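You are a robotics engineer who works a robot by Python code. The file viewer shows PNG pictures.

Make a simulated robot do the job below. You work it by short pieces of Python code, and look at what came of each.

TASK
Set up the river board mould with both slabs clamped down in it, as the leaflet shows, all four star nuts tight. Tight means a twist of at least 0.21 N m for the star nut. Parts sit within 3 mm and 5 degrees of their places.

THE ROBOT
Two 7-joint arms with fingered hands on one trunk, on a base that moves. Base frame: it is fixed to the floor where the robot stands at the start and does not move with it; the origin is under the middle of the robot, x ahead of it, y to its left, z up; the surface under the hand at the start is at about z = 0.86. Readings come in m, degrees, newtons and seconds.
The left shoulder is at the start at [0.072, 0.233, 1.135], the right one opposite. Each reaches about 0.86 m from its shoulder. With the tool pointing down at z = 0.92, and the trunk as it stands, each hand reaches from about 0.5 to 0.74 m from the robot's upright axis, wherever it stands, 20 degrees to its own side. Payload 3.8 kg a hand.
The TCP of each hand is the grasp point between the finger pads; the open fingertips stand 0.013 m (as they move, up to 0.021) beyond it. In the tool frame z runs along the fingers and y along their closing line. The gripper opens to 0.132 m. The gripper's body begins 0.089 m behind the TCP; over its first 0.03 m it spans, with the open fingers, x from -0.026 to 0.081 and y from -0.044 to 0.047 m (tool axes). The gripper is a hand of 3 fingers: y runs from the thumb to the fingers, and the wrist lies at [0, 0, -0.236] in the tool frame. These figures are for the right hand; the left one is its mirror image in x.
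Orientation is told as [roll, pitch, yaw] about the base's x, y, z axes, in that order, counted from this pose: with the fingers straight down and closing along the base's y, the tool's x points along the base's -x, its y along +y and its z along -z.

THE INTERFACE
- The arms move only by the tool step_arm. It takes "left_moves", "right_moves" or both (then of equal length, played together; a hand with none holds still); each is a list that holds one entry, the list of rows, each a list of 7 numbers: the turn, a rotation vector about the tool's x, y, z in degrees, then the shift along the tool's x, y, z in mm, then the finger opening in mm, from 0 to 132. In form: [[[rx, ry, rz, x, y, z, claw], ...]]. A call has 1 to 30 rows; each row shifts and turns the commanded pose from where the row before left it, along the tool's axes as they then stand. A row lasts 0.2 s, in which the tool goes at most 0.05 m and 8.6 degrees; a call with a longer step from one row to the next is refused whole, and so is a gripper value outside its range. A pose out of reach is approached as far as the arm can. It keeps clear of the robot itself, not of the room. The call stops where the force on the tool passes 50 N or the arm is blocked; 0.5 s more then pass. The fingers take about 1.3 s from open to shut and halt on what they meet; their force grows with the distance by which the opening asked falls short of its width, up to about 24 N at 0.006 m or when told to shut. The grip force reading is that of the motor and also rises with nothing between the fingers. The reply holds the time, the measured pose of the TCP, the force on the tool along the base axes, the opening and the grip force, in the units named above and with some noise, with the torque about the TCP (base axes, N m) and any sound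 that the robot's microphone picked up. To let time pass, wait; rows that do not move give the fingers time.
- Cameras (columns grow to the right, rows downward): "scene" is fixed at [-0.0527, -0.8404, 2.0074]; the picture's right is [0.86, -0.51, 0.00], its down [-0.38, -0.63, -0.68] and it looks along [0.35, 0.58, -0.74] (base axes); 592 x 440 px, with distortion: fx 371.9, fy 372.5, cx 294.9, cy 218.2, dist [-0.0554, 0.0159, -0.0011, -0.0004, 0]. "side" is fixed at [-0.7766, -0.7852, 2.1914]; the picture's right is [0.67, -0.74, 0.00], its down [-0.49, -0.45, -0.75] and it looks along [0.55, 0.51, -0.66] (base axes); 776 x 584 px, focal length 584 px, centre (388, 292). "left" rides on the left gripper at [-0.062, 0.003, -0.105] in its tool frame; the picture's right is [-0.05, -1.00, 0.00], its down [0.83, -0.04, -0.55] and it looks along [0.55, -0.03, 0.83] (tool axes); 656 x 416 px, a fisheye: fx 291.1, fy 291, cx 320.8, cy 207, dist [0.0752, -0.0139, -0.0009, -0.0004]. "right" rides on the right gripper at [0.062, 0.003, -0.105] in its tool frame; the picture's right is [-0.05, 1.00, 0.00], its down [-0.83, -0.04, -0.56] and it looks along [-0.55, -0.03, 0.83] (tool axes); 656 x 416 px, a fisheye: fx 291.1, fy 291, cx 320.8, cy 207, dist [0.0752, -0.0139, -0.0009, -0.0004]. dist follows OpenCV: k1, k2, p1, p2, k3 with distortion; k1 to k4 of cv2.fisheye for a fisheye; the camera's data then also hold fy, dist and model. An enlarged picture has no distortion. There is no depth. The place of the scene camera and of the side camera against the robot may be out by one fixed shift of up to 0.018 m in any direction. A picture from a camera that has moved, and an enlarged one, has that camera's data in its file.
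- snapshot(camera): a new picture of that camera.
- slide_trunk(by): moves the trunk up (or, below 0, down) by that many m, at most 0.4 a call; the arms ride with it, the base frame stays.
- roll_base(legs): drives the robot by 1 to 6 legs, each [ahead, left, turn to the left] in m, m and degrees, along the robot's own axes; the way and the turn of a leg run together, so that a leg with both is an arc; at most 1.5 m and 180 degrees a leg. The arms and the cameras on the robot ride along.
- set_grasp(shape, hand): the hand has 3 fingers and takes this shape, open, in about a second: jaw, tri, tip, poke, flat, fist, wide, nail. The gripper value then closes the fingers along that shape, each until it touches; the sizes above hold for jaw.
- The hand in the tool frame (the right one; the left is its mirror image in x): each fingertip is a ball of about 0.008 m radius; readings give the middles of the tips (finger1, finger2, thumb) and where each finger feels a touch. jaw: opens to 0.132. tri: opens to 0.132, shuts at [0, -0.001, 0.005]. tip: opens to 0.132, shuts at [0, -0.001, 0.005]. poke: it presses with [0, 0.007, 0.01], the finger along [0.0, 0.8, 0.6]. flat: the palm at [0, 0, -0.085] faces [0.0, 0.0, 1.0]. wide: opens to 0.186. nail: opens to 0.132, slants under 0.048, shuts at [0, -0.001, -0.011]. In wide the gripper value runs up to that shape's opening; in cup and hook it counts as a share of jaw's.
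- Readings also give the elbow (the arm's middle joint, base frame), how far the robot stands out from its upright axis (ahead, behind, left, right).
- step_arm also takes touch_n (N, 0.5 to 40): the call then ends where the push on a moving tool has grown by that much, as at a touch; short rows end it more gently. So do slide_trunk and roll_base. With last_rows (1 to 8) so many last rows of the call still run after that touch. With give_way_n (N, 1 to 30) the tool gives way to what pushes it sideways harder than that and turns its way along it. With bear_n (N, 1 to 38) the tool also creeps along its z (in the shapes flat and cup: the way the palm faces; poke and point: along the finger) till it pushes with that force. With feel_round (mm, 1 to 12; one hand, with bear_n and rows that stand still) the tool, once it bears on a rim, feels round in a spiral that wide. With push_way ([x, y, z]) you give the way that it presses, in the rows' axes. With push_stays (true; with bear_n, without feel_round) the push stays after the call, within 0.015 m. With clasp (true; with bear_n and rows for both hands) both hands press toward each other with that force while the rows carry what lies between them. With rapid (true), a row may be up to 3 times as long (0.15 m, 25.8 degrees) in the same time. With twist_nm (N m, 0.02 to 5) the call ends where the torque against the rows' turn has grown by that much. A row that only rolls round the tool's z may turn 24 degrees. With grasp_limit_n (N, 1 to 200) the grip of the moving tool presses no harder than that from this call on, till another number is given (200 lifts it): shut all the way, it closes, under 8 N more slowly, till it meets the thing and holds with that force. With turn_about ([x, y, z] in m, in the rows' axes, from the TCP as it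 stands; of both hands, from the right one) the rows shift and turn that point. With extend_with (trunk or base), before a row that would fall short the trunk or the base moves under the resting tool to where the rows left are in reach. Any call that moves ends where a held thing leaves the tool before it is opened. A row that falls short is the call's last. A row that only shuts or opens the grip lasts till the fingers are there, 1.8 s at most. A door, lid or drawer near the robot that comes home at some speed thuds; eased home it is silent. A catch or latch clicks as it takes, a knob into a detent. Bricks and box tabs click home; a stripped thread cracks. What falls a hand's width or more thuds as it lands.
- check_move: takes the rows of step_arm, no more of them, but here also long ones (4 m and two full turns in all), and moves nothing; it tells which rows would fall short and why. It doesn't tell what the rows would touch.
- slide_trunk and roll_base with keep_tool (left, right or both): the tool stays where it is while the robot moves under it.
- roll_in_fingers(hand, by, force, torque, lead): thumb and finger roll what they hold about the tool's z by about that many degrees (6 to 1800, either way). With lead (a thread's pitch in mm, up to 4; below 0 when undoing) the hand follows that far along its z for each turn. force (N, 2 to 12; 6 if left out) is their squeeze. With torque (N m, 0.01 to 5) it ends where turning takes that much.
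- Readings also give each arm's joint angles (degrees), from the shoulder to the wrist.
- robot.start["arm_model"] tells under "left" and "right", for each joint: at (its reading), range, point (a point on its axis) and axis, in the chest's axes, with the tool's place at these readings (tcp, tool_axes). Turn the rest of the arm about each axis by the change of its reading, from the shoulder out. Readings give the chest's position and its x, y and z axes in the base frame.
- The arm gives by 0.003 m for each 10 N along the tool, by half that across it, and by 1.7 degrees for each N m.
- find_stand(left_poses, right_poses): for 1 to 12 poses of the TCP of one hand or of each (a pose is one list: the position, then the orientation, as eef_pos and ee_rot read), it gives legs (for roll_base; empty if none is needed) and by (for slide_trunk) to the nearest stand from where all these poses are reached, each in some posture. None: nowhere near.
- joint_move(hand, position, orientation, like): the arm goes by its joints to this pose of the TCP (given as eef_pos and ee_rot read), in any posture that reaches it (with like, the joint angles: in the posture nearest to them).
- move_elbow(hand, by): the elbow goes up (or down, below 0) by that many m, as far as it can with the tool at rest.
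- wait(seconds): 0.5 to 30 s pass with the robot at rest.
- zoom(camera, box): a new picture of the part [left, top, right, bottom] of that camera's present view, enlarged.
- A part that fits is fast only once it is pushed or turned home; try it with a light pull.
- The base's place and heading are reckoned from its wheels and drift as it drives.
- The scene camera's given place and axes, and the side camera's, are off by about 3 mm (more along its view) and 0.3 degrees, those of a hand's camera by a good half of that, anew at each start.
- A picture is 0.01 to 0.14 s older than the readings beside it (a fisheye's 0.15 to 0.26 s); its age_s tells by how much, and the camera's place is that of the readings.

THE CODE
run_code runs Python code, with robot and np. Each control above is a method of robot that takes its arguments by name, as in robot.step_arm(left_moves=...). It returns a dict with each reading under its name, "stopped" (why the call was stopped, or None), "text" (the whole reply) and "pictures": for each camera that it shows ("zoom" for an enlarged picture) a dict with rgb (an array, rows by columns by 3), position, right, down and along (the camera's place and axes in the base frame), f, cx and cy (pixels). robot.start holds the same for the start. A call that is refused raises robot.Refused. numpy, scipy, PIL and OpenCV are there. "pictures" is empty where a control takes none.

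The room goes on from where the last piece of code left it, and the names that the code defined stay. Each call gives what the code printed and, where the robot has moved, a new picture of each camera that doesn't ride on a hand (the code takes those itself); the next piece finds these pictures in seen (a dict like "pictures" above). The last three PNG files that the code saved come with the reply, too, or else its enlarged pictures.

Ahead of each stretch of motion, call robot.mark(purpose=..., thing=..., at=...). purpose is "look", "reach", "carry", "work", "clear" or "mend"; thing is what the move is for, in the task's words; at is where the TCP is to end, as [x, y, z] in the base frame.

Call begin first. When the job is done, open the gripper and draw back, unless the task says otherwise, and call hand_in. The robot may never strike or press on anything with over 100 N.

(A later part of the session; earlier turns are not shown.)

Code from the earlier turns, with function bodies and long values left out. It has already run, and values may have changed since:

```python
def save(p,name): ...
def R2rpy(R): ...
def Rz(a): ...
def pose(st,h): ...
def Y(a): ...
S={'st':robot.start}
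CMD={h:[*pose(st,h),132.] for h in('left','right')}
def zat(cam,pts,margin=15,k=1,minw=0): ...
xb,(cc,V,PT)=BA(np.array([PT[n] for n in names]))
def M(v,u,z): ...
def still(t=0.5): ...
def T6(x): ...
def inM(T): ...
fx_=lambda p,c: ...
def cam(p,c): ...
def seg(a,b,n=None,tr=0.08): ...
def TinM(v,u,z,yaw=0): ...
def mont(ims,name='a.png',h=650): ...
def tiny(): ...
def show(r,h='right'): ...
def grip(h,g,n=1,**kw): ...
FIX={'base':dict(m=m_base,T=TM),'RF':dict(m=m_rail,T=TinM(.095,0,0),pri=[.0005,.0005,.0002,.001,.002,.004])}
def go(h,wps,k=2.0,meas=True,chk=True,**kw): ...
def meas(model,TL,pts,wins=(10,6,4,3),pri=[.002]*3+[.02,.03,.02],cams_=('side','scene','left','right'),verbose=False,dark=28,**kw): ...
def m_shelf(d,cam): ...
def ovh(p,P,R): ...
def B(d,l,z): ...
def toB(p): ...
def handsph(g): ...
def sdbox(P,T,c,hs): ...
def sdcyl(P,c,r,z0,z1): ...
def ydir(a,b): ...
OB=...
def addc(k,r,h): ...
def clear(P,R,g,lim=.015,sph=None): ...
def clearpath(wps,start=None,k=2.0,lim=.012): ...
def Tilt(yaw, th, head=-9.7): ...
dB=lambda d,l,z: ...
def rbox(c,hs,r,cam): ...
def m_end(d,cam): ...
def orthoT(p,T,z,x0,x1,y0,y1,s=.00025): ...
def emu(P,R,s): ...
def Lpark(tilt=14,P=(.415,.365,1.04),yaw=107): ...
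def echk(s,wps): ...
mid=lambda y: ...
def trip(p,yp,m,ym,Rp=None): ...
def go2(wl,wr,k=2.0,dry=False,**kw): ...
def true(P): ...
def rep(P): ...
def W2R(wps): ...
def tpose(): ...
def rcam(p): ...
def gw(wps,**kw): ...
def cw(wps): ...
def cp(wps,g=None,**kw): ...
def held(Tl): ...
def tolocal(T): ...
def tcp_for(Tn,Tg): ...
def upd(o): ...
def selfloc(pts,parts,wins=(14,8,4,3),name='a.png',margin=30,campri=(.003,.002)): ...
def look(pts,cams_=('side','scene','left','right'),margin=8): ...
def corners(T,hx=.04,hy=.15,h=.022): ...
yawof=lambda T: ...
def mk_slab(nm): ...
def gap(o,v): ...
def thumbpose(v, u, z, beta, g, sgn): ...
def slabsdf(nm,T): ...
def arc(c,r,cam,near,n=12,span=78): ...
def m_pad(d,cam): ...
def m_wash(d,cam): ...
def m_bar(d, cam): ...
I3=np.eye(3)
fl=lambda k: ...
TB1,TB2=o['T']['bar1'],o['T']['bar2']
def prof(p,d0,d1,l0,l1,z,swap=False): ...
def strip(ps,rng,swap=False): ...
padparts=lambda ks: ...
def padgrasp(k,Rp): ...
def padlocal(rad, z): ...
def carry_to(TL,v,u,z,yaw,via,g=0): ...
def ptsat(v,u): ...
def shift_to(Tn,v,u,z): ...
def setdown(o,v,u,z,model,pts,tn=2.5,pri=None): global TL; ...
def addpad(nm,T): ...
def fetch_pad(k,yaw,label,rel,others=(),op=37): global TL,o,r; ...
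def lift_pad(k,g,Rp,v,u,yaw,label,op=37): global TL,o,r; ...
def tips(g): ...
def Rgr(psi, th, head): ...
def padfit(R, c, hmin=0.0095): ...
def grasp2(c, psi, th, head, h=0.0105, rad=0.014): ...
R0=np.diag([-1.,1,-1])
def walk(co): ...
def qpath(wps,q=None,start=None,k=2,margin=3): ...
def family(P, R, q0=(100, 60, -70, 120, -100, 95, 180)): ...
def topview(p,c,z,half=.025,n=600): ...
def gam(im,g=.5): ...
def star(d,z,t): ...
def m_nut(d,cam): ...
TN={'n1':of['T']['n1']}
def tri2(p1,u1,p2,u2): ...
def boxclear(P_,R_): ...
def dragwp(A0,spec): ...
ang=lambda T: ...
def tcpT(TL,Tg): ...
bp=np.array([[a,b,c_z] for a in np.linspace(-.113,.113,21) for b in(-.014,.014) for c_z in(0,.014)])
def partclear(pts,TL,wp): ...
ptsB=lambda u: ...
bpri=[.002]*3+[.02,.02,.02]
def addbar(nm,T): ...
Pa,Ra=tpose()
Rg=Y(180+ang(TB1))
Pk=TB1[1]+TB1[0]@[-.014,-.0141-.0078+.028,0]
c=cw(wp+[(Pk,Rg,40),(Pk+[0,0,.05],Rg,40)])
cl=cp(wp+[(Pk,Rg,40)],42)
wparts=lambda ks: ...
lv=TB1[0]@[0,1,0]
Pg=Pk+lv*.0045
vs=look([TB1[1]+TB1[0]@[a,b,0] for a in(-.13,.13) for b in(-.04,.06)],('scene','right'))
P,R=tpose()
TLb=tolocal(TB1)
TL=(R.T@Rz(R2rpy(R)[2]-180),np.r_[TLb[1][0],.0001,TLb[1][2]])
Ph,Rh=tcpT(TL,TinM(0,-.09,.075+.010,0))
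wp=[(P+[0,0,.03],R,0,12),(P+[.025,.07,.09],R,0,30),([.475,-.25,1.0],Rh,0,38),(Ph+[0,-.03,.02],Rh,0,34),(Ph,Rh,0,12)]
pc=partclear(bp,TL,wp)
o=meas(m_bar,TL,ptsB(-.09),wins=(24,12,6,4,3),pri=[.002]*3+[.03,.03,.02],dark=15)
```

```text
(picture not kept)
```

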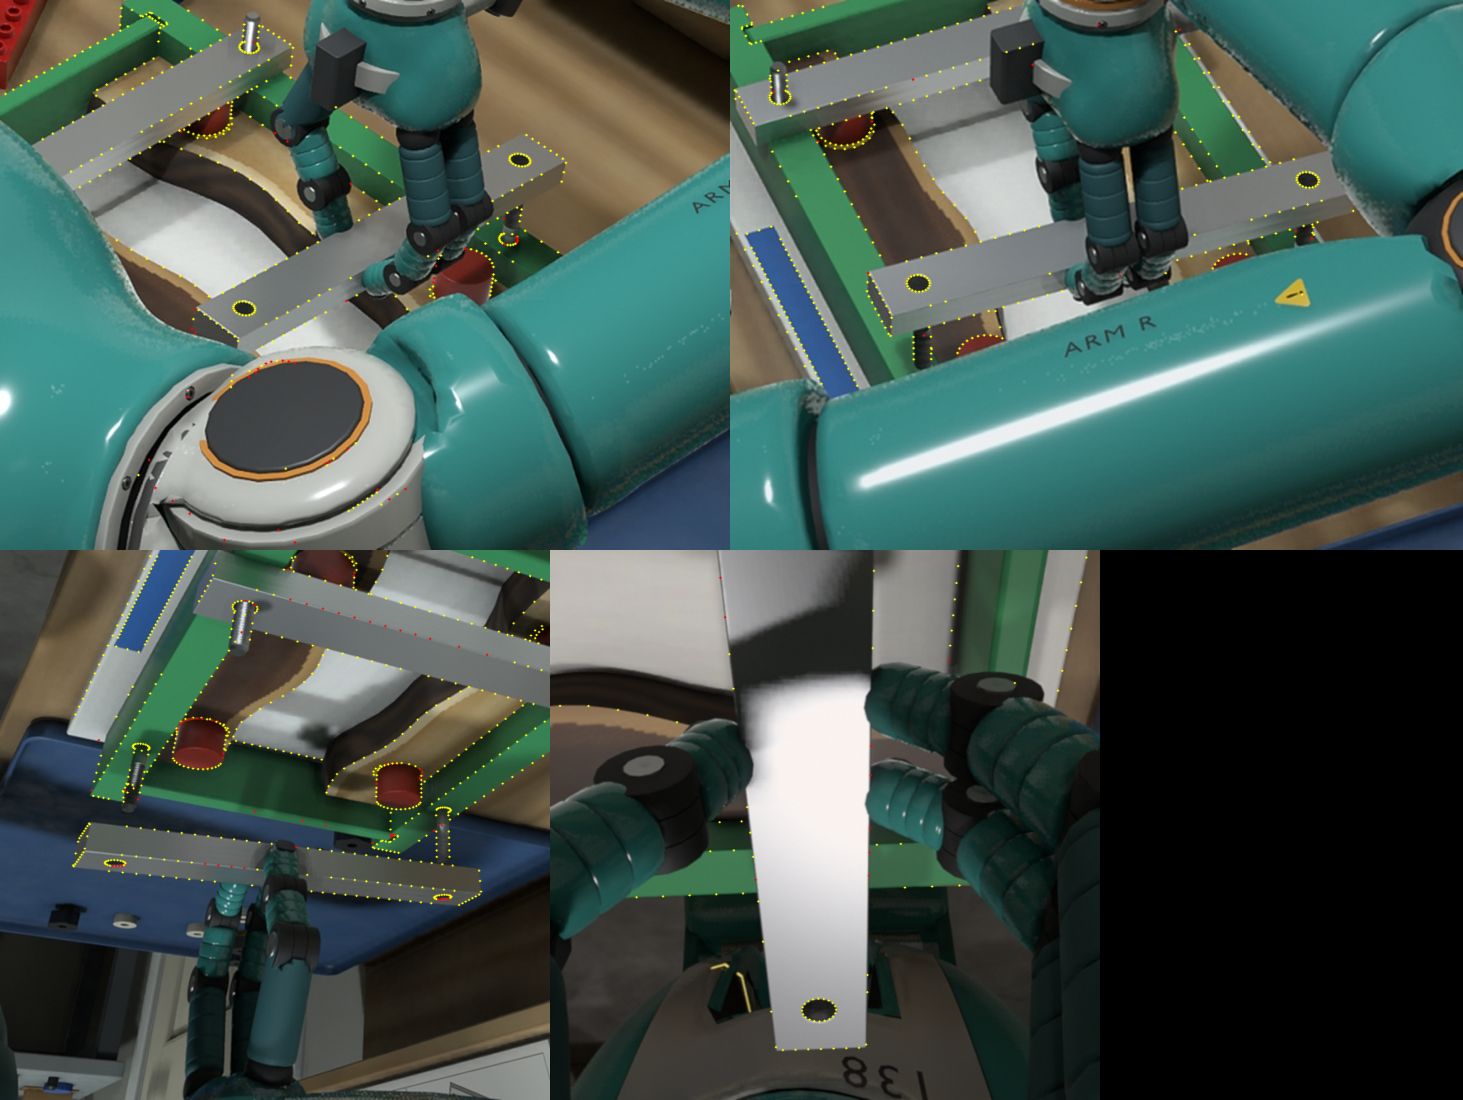

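```python
TL=tolocal(o['T']['X']);Pn,Rn=tcpT(TL,TinM(0,-.09,.0790,0))
r=gw([(Pn,Rn,0,2.5,1.2)],k=1,touch_n=4);r=still()
o=meas(m_bar,TL,ptsB(-.09),pri=bpri,dark=15)
```

```text
t=338.9 | pos [0.4811, -0.0357, 0.9736] rot [0.3, 2.8, 173.2] F [-0.6, 0.7, -1.9] M [-0.03, 0.01, 0.02] w 0.0229 gf 22.1 q [121, 48, -78, 120, -76, 84, 10] elbz 1.2386
   > right_touch: [[0.0121, 0.0151, 0.0054], [-0.011, 0.0138, 0.0046], [0.0006, -0.0129, 0.0038]]
   err mm [ 0.9 -0.2  0.3] deg [0.11 0.08 0.07]
part in mould (array([  0.91, -89.7 ,  78.58]), array([-0.03,  0.12,  0.06]))
at 339 s; pictures: scene, side, t.png
```

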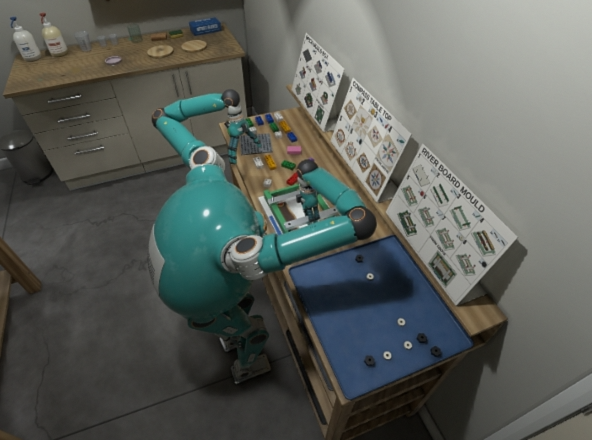

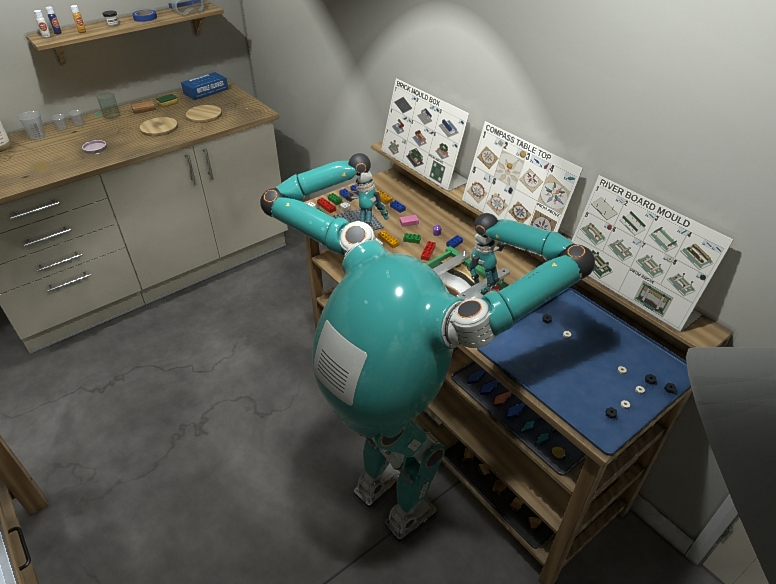

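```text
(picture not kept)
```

```python
TL=tolocal(o['T']['X']);P1,R1=shift_to(o['T']['X'],-.0002,-.09,.0762);P2,_=shift_to(o['T']['X'],0,-.09,.038)
r=gw([(P1,R1,0,1.5),(P2,R1,0,4.5)],k=1,touch_n=5);r=still()
o=meas(m_bar,TL,ptsB(-.09),pri=bpri,dark=15);mont(o['ov'][1:3],h=550)
```

```text
t=342.6 | pos [0.4799, -0.0371, 0.9369] rot [0.3, 2.8, 173.2] F [0.6, -0.8, -2.2] M [-0.04, 0.03, -0.02] w 0.0229 gf 21.7 q [118, 46, -81, 122, -82, 81, 11] elbz 1.2146
   > right_touch: [[0.012, 0.0147, 0.0045], [-0.0107, 0.0137, 0.004], [-0.0002, -0.0126, 0.0046]]
   > stopped in row 12 (right hand): the force on the tool changed by as much as was asked; the commanded pose now lies on the row's line, as far along as the tool got
part in mould (array([ -0.2 , -90.48,  41.06]), array([0.06, 0.04, 0.07]))
at 343 s; pictures: scene, side, t.png, a.png
```

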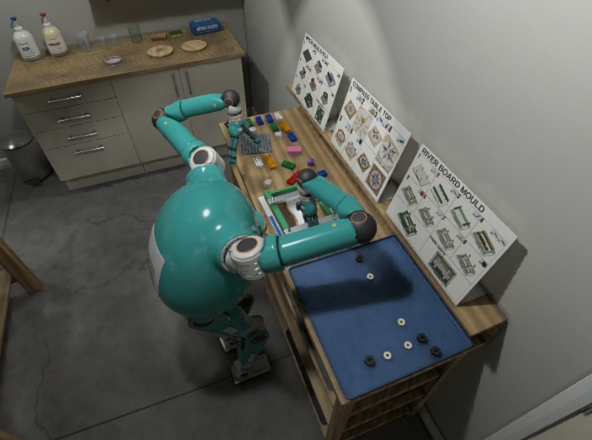

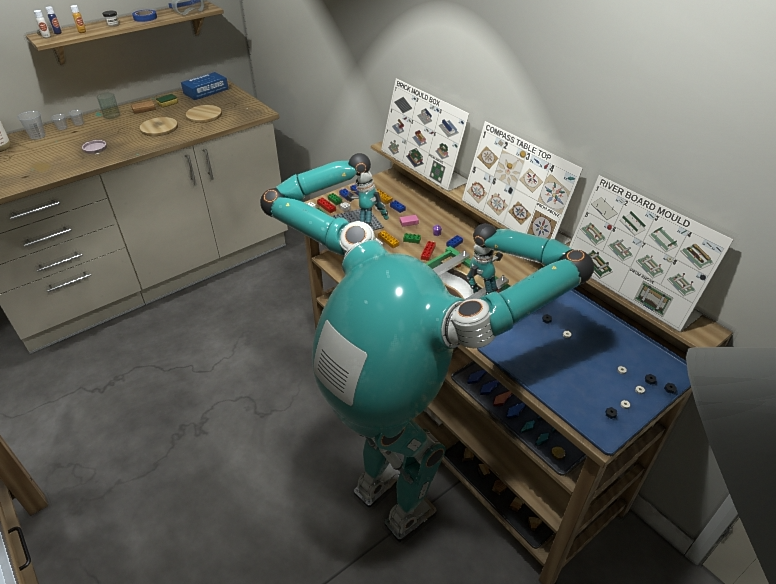

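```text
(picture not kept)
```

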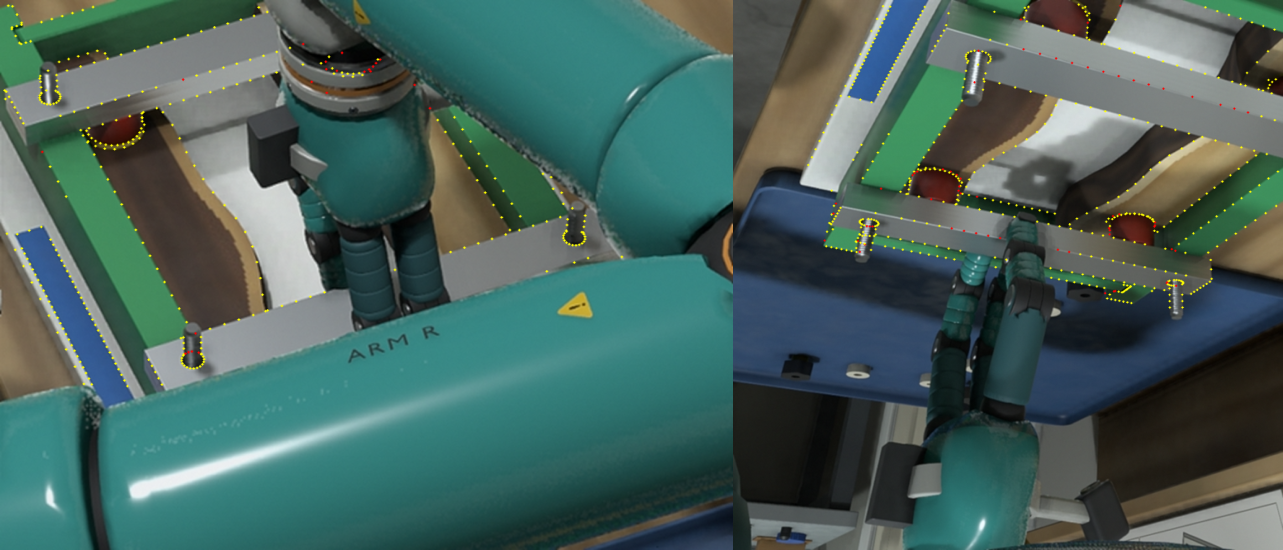

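```python
addbar('BR',o['T']['X'])
Pa,Ra=tpose();Rg=Y(172);Pg=np.r_[PT['w1'][:2],.868]
robot.mark(purpose='clear',thing='second metal bar',at=list(rep(Pa+[0,-.02,.05])))
r=grip('right',42)
r=gw([(Pa+[0,0,.03],Ra,50,18),(Pa+[.005,-.02,.052],Rg,80,30)],k=1.5)
robot.mark(purpose='reach',thing='first white spacer',at=list(rep(Pg)))
r=robot.set_grasp(shape='nail',hand='right');show(r);CMD['right'][2]=132
print(r['right_fingertips'])
wp=[(Pa+[.03,-.12,.052],Rg,34,30),(Pg+[-.012,.03,.075],Rg,34,32),(Pg+[0,0,.04],Rg,34,22),(Pg+[0,0,.018],Rg,34,11)]
print(cw(wp),cp(wp+[(Pg,Rg,34)],100))
r=gw(wp);r=still()
o=selfloc([PT['w1']+[a,b,0] for a in(-.03,.03) for b in(-.05,.09)],{**wparts(['w1']),'n1':dict(m=m_nut,T=TN['n1'],dark=2)},wins=(24,14,8,4),margin=20,campri=(.003,.001))
print(tpose()[0]-Pg,S['st']['right_fingertips'])
P,R=tpose();save(zat('left',[P+[a,b,c_z] for a in(-.04,.04) for b in(-.04,.04) for c_z in(-.025,.06)],5,1.5)['rgb'],'b.png');save(zat('scene',[P+[a,b,c_z] for a in(-.04,.04) for b in(-.04,.04) for c_z in(-.025,.06)],5,1.5)['rgb'],'c.png')
```

```text
t=344.3 | pos [0.4799, -0.0371, 0.9369] rot [0.3, 3.0, 173.2] F [-0.2, 0.6, -0.1] M [0.0, 0.0, 0.0] w 0.0406 gf 0.2 q [118, 46, -81, 122, -82, 81, 12] elbz 1.2144
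t=345.8 | pos [0.4834, -0.0571, 0.9874] rot [-0.1, 0.1, 172.3] F [-0.4, -0.7, 0.4] M [0.01, 0.01, 0.02] w 0.0789 gf 0.3 q [120, 52, -76, 119, -73, 86, 6] elbz 1.2298
   err mm [-1.6 -0.  -1.5] deg [ 0.09 -0.11 -0.07]
t=346.7 | pos [0.4835, -0.0571, 0.9872] rot [-0.1, 0.2, 172.3] F [0.4, -0.7, -0.7] M [-0.01, -0.02, 0.01] w 0.1306 gf 0.1 q [120, 52, -76, 119, -73, 86, 6] elbz 1.2298
[[0.012, 0.0731, 0.0048], [-0.0127, 0.0732, 0.0046], [0.0001, -0.074, 0.0036]]
(15, 'every row is in reach') {'floor': (-11.0, 14), 'w1': (5.5, 13)}
t=350.0 | pos [0.574, -0.3206, 0.8855] rot [0.2, -0.3, 172.4] F [-0.5, -0.1, -0.3] M [0.04, 0.0, 0.0] w 0.0341 gf 0.0 q [100, 82, -80, 107, -83, 80, -40] elbz 1.1716
   err mm [ 1.8 -0.1  0.1] deg [-0.16  0.32  0.03]
 v0 w1 n=64 in=59 med=0.27; v0 n1 n=57 in=56 med=0.44;
 cam right [-0.  -2.  -2.1] [ 0.   -0.02  0.04]
off [-1.5 -4.  -1.5]
[ 0.002  -0.002   0.0163] [[0.0118, 0.0255, -0.0109], [-0.0121, 0.0247, -0.011], [-0.0003, -0.0261, -0.012]]
at 351 s; pictures: scene, side, a.png, b.png, c.png
```

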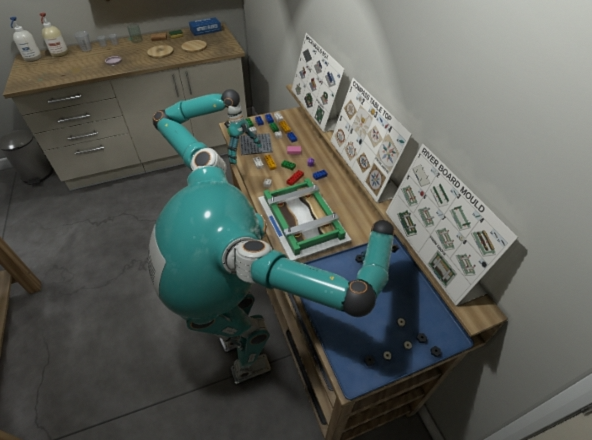

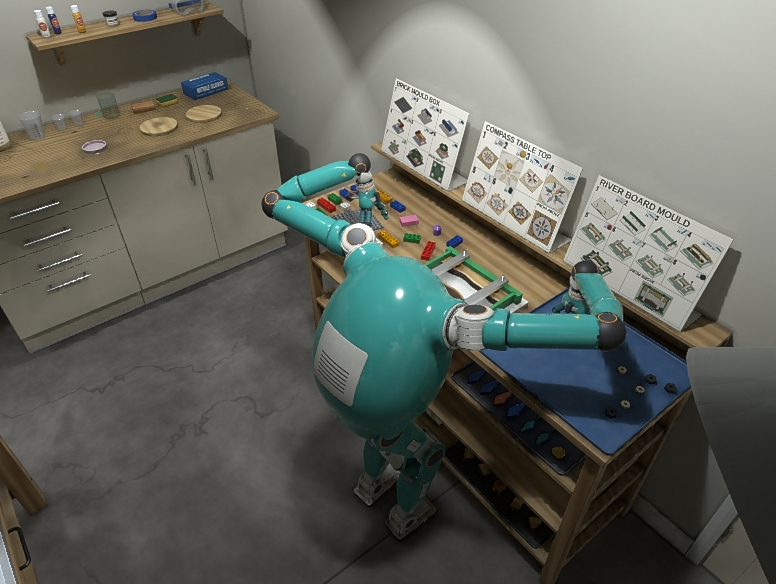

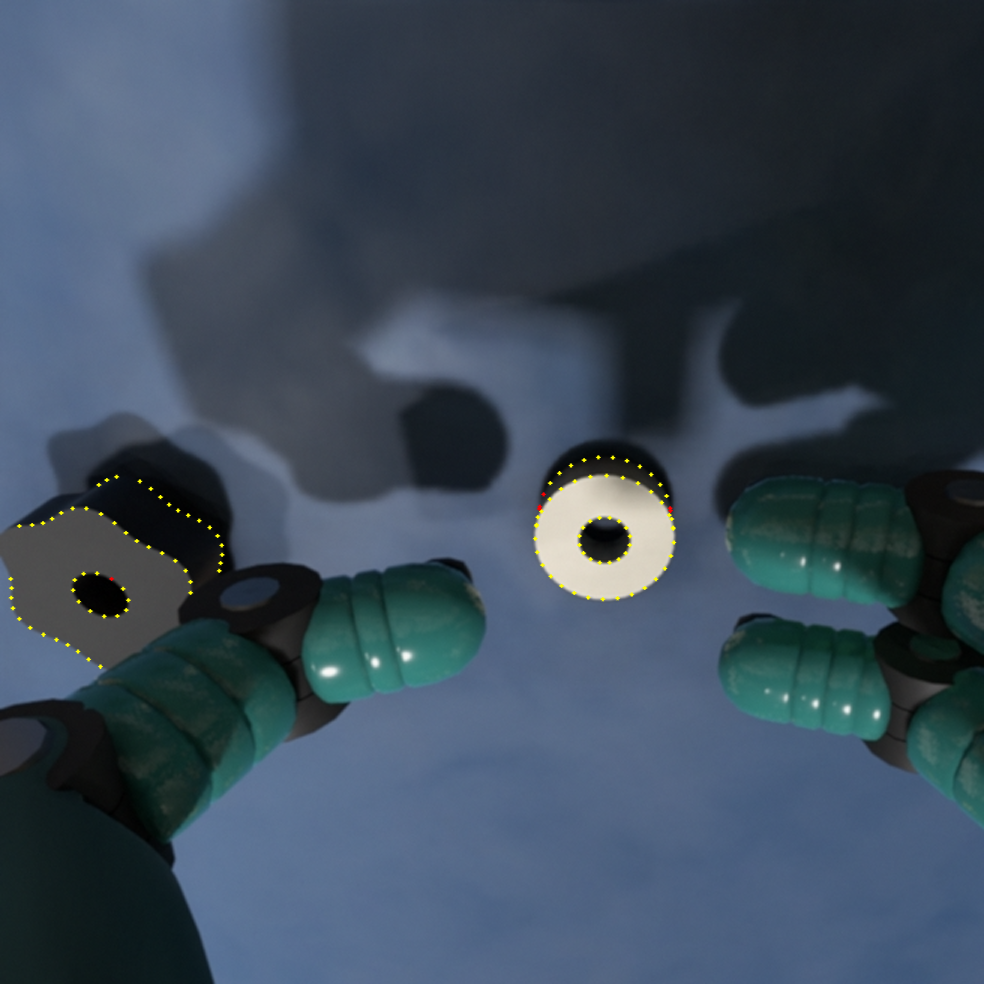

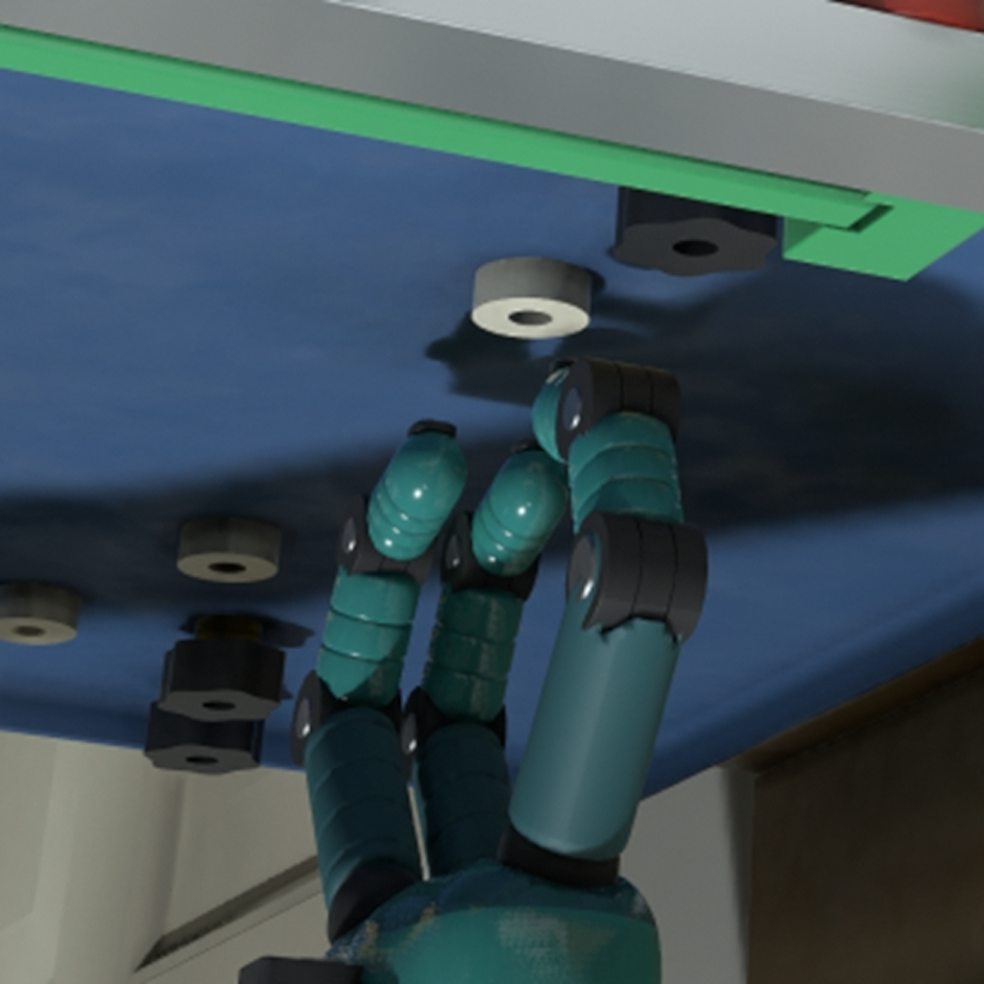

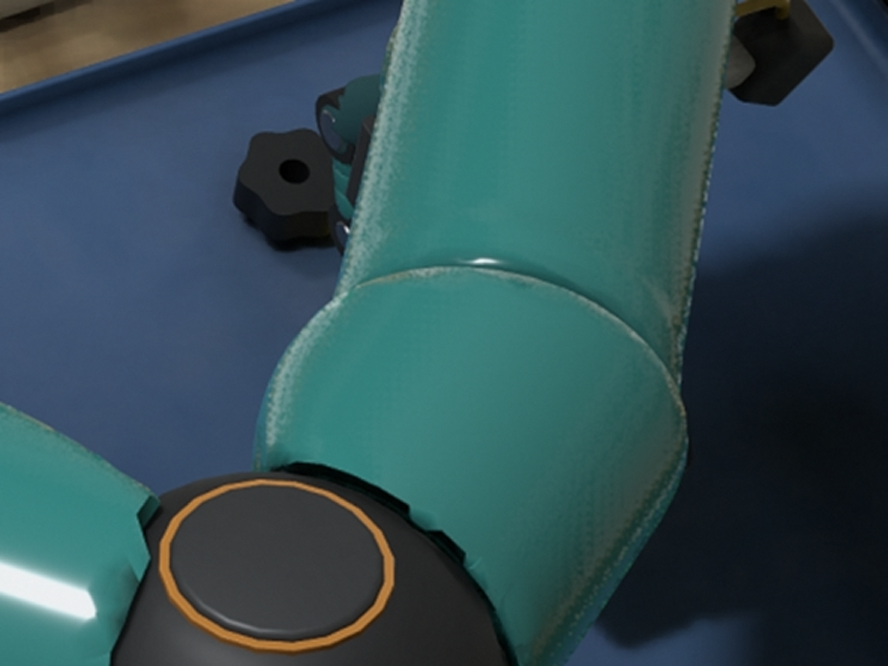

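```python
def nailpick(c,Rg,op=34):
    global r
    Pg=np.r_[c[:2],.867]-Rg@[0,.0012,0]
    r=gw([(Pg+[0,0,.005],Rg,op,5),(Pg-[0,0,.008],Rg,op,2.5)],k=1,touch_n=3)
    print('touch z',tpose()[0]-Pg)
    r=grip('right',0,n=2,grasp_limit_n=5,bear_n=3);P,R=pose(r,'right');CMD['right'][:2]=[P,R]
    print(r['right_fingertips'],tpose()[0]-Pg)
nailpick(PT['w1'],Rg)
r=still();P,R=tpose()
vs=look([P+[a,b,c_z] for a in(-.03,.03) for b in(-.03,.03) for c_z in(-.005,.03)],('left','right'));mont([v[1]['rgb'] for v in vs],h=650)
```

```text
t=352.5 | pos [0.5703, -0.3186, 0.8618] rot [-0.3, 0.0, 172.4] F [-0.1, 0.2, 2.0] M [-0.01, 0.02, 0.0] w 0.0341 gf 0.0 q [97, 81, -80, 108, -85, 76, -39] elbz 1.1619
   > right_touch: [[0.0119, 0.0209, -0.0035], [-0.0102, 0.0203, -0.0029], [0.0005, -0.0262, -0.0029]]
   err mm [-2.1 -1.3  1.3] deg [ 0.3  -0.04  0.03]
touch z [-0.0021 -0.0013 -0.0067]
t=354.2 | pos [0.5701, -0.3182, 0.8594] rot [-0.3, 0.0, 172.4] F [0.4, 0.6, 2.7] M [0.0, -0.02, 0.0] w 0.0169 gf 4.6 q [97, 81, -80, 108, -85, 76, -39] elbz 1.163
   > right_touch: [[0.0077, 0.011, -0.0071], [-0.0073, 0.0105, -0.0068], [0.0003, -0.013, -0.0105]]
[[0.0115, 0.0159, -0.0109], [-0.0121, 0.0143, -0.0107], [0.0001, -0.0171, -0.0129]] [-0.0023 -0.0009 -0.0091]
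at 355 s; pictures: scene, side, a.png
```

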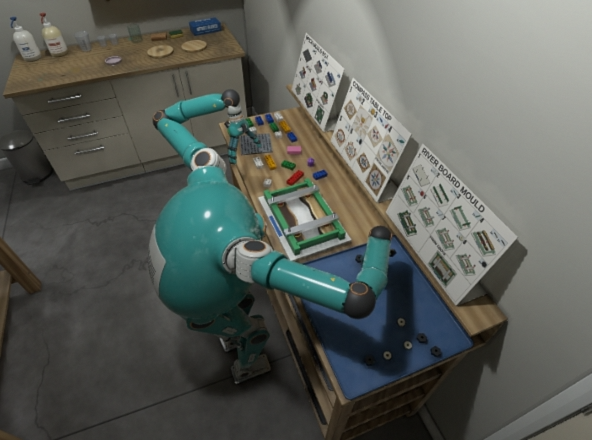

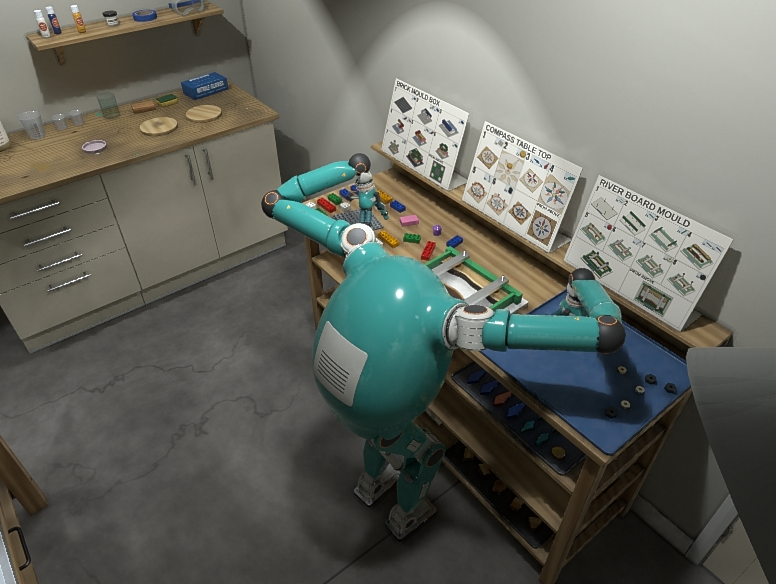

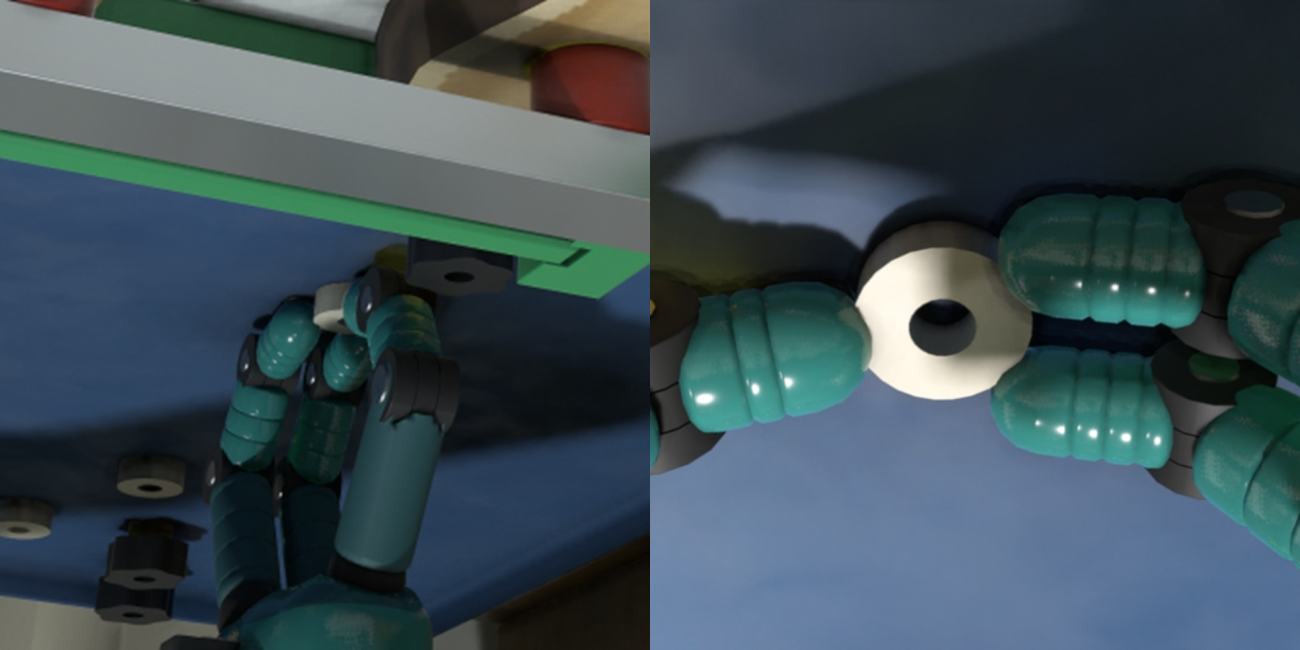

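```python
def circlocal(zl):
    t=np.array(S['st']['right_fingertips'])[:,:2];A=2*(t[1:]-t[0]);b=(t[1:]**2).sum(1)-(t[0]**2).sum();c=np.linalg.solve(A,b)
    return (R0.copy(),np.r_[c,zl])
def ptsW(v,u): return [M(v+a,u+b,z) for a in(-.05,.05) for b in(-.06,.06) for z in(.91,.98)]
wpri=[.002]*3+[.04,.04,.0001]
def carry_small(k,v,u,yaw,label,model,zl,g=0,hov=.010,pri=None,dark=15,TLk=None):
    global TL,r,o
    TL=TLk or circlocal(zl);OB.pop(k,None);P,R=tpose();Rh=Y(yaw);Ph=M(v,u,.955+hov)-Rh@TL[1]
    dv=(Ph-P)*[1,1,0];L=np.linalg.norm(dv);dv/=L;y0=R2rpy(R)[2]%360
    a=P+dv*.07;a[2]=P[2]+.075;b=P+dv*max(.14,L*.45);b[2]=Ph[2]+.018
    wp=[(P+[0,0,.024],R,g,8),(a,Y(y0+(yaw-y0)*.2),g,30),(b,Y(y0+(yaw-y0)*.6),g,38),(Ph-dv*.04+[0,0,.016],Rh,g,38),(Ph,Rh,g,14)]
    cl=cp([(w[0]+[0,0,.014 if zl<0 else 0],w[1],25)+w[3:] for w in wp],25);print(cl)
    assert all(x[0]>4 for kk,x in cl.items() if kk in('shelf','leaflet','studs','BL','BR'))
    robot.mark(purpose='carry',thing=label,at=list(rep(Ph-[0,0,.02+hov])))
    r=gw(wp);r=still()
    o=meas(model,TL,ptsW(v,u),wins=(30,16,8,4,3),pri=pri or wpri,dark=dark);mont(o['ov'][2:],h=600)
carry_small('w1',.095,.09,172,'first white spacer',m_wash,-.004)
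print(tolocal(o['T']['X'])[1])
```

```text
{'floor': (-20.7, 0), 'n1': (11.3, 0)}
t=359.3 | pos [0.6115, 0.13, 0.9621] rot [0.1, 0.2, 172.2] F [0.4, 0.4, -0.1] M [-0.01, 0.01, 0.0] w 0.0164 gf 5.1 q [124, 12, -77, 61, -79, 91, -12] elbz 1.1867
   > right_touch: [[0.0074, 0.0103, -0.0085], [-0.0074, 0.0093, -0.0077], [0.0, -0.0109, -0.0118]]
   err mm [ 0.6  0.5 -0.4] deg [-0.13 -0.18 -0.17]
part in mould (array([96.43, 92.73, 84.92]), array([ -1.34,  -0.37, 179.69]))
[ 0.0029 -0.0013 -0.0035]
at 360 s; pictures: scene, side, t.png, a.png
```

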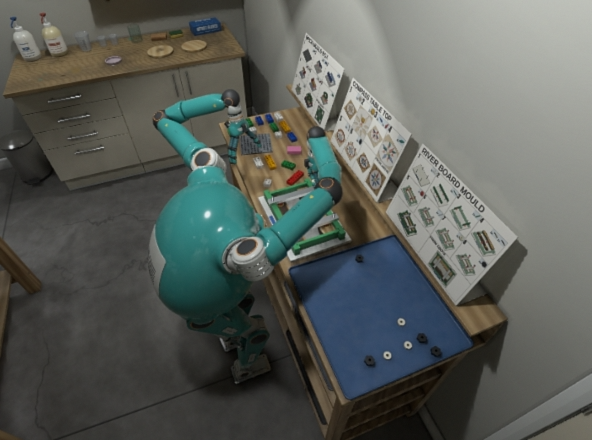

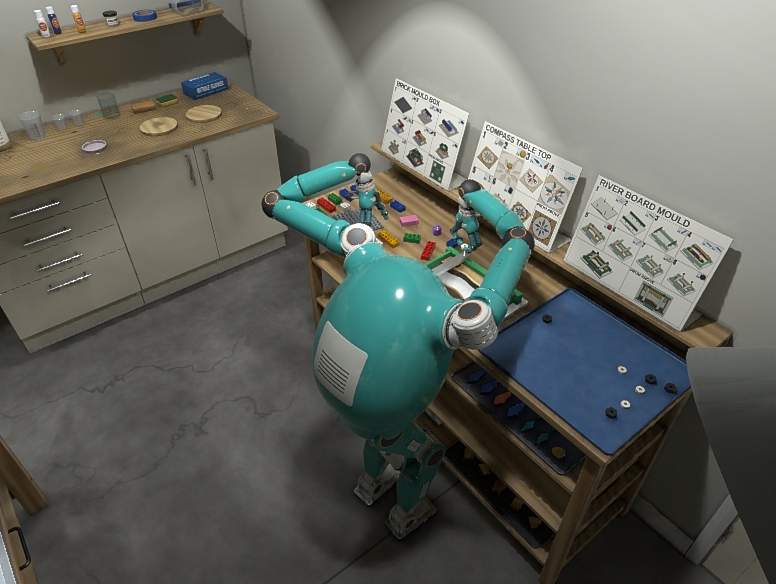

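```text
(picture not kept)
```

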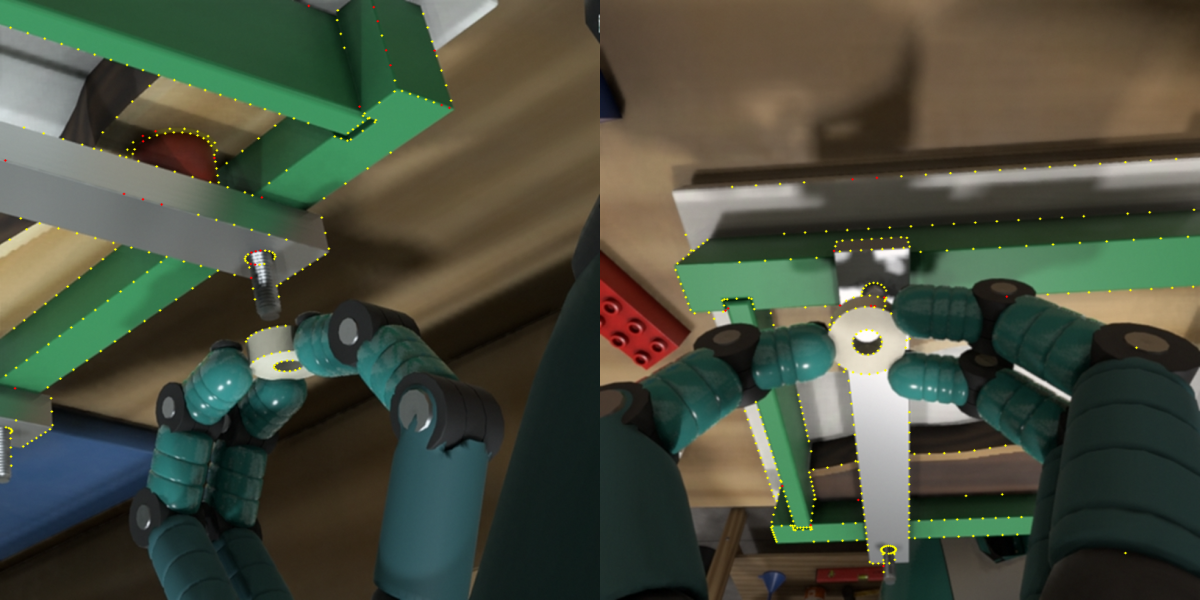

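```python
def nudge(v,u,z,model,g=0,pri=None,dark=15,tn=3,sp=3):
    global TL,r,o
    TL=tolocal(o['T']['X']);Pn,Rn=shift_to(o['T']['X'],v,u,z)
    r=gw([(Pn,Rn,g,sp)],k=1,touch_n=tn);r=still()
    o=meas(model,TL,ptsW(v,u),pri=pri or wpri,dark=dark)
nudge(.095,.09,.078,m_wash);mont(o['ov'],h=500);print(tolocal(o['T']['X'])[1],o['cam'])
```

```text
t=360.9 | pos [0.6099, 0.1279, 0.953] rot [0.0, 0.2, 172.3] F [-0.2, 0.2, -1.0] M [-0.03, 0.0, 0.0] w 0.0164 gf 5.2 q [123, 13, -77, 63, -79, 90, -11] elbz 1.185
   > right_touch: [[0.0072, 0.0103, -0.0076], [-0.0072, 0.0091, -0.0073], [-0.0001, -0.0111, -0.0116]]
   err mm [ 0.5  0.3 -2.1] deg [ 0.1  -0.01  0.  ]
part in mould (array([95.22, 90.48, 77.12]), array([ -1.2 ,  -0.21, 179.69]))
[ 0.0019 -0.0011 -0.0047] {'left': array([-0.0006,  0.0002,  0.0002,  0.0002, -0.0003,  0.0006]), 'right': array([ 0.0005,  0.0004, -0.0002, -0.0015, -0.0014, -0.0004]), 'scene': array([ 0.0004, -0.002 ,  0.0001,  0.0007,  0.0002,  0.0006]), 'side': array([-0.0013, -0.0006, -0.0004,  0.0003, -0.0006, -0.    ])}
at 361 s; pictures: scene, side, t.png, a.png
```

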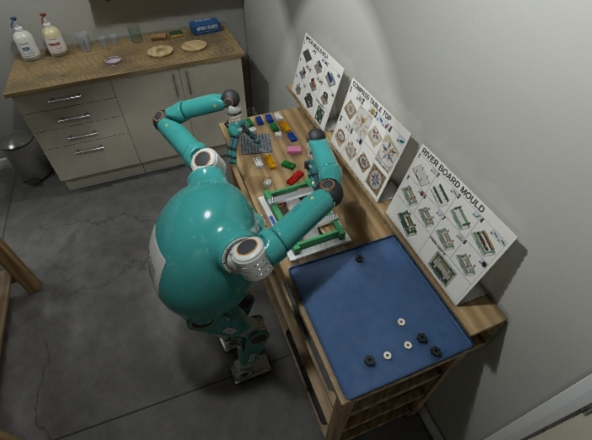

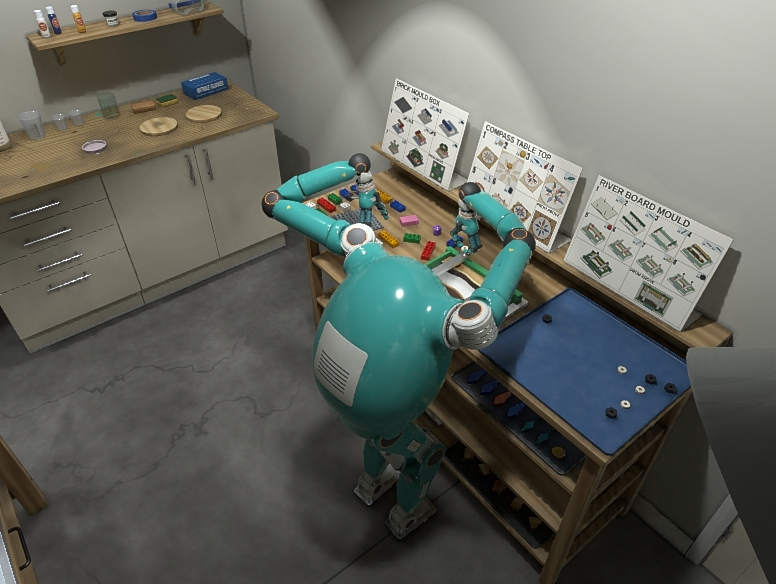

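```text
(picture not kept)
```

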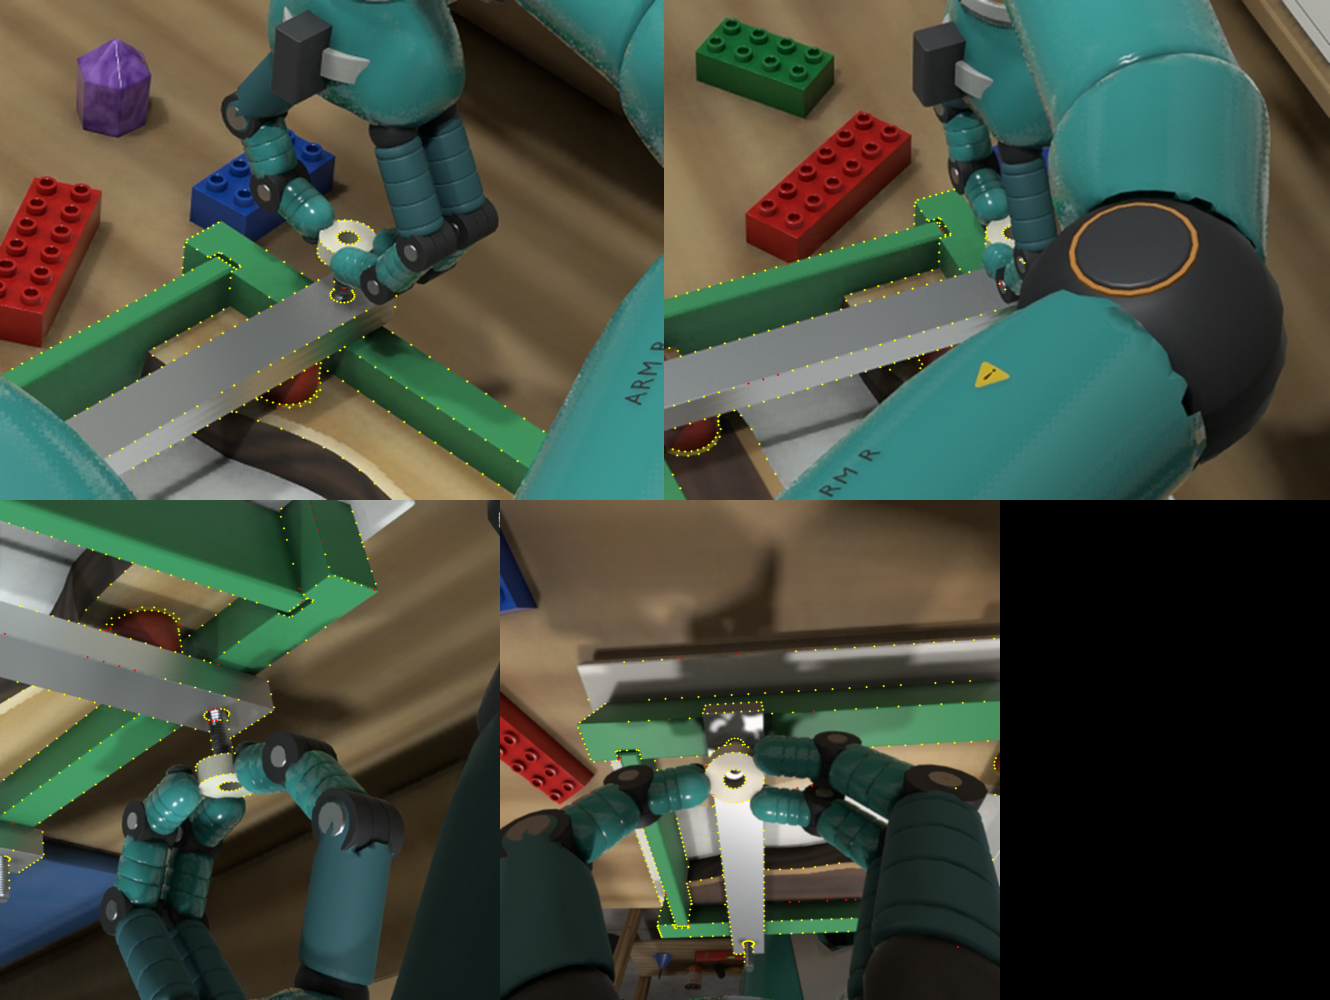

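```python
def slide_on(v,u,zend,model,g=0,tn=2.5,pri=None,dark=15):
    global TL,r,o
    Tn=o['T']['X'];TL=tolocal(Tn);z0=inM(Tn)[0][2]/1000
    P1,R1=shift_to(Tn,v,u,max(.0755,z0-.0018));P2,_=shift_to(Tn,v,u,zend-.003)
    r=gw([(P1,R1,g,1.6),(P2,R1,g,3.5)],k=1,touch_n=tn);r=still()
    o=meas(model,TL,ptsW(v,u),pri=pri or wpri,dark=dark)
slide_on(.095,.09,.0553,m_wash);mont([o['ov'][0],o['ov'][2]],h=600)
```

```text
t=363.9 | pos [0.6089, 0.1271, 0.9318] rot [0.1, 0.2, 172.3] F [0.5, -0.3, 0.6] M [-0.04, 0.03, 0.01] w 0.0166 gf 5.1 q [122, 13, -79, 64, -80, 88, -10] elbz 1.1732
   > right_touch: [[0.0071, 0.0101, -0.0074], [-0.0079, 0.0092, -0.0078], [0.0002, -0.0113, -0.0126]]
   > stopped in row 9 (right hand): the force on the tool changed by as much as was asked; the commanded pose now lies on the row's line, as far along as the tool got
part in mould (array([95.44, 89.81, 55.59]), array([ -0.87,  -0.62, 179.7 ]))
at 364 s; pictures: scene, side, t.png, a.png
```

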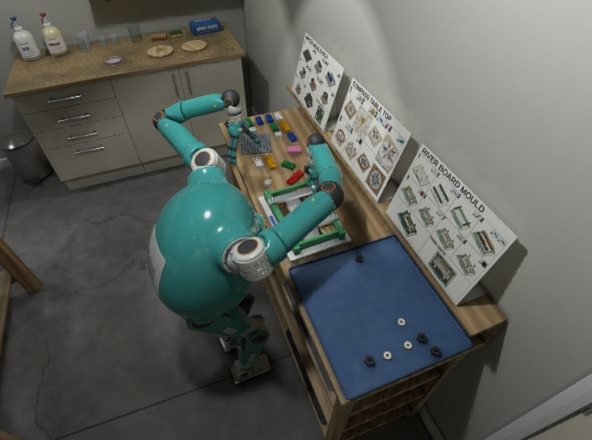

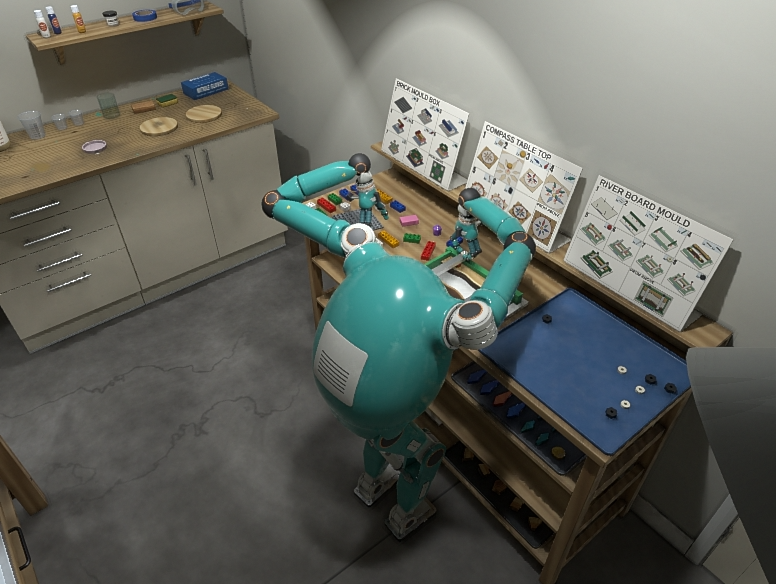

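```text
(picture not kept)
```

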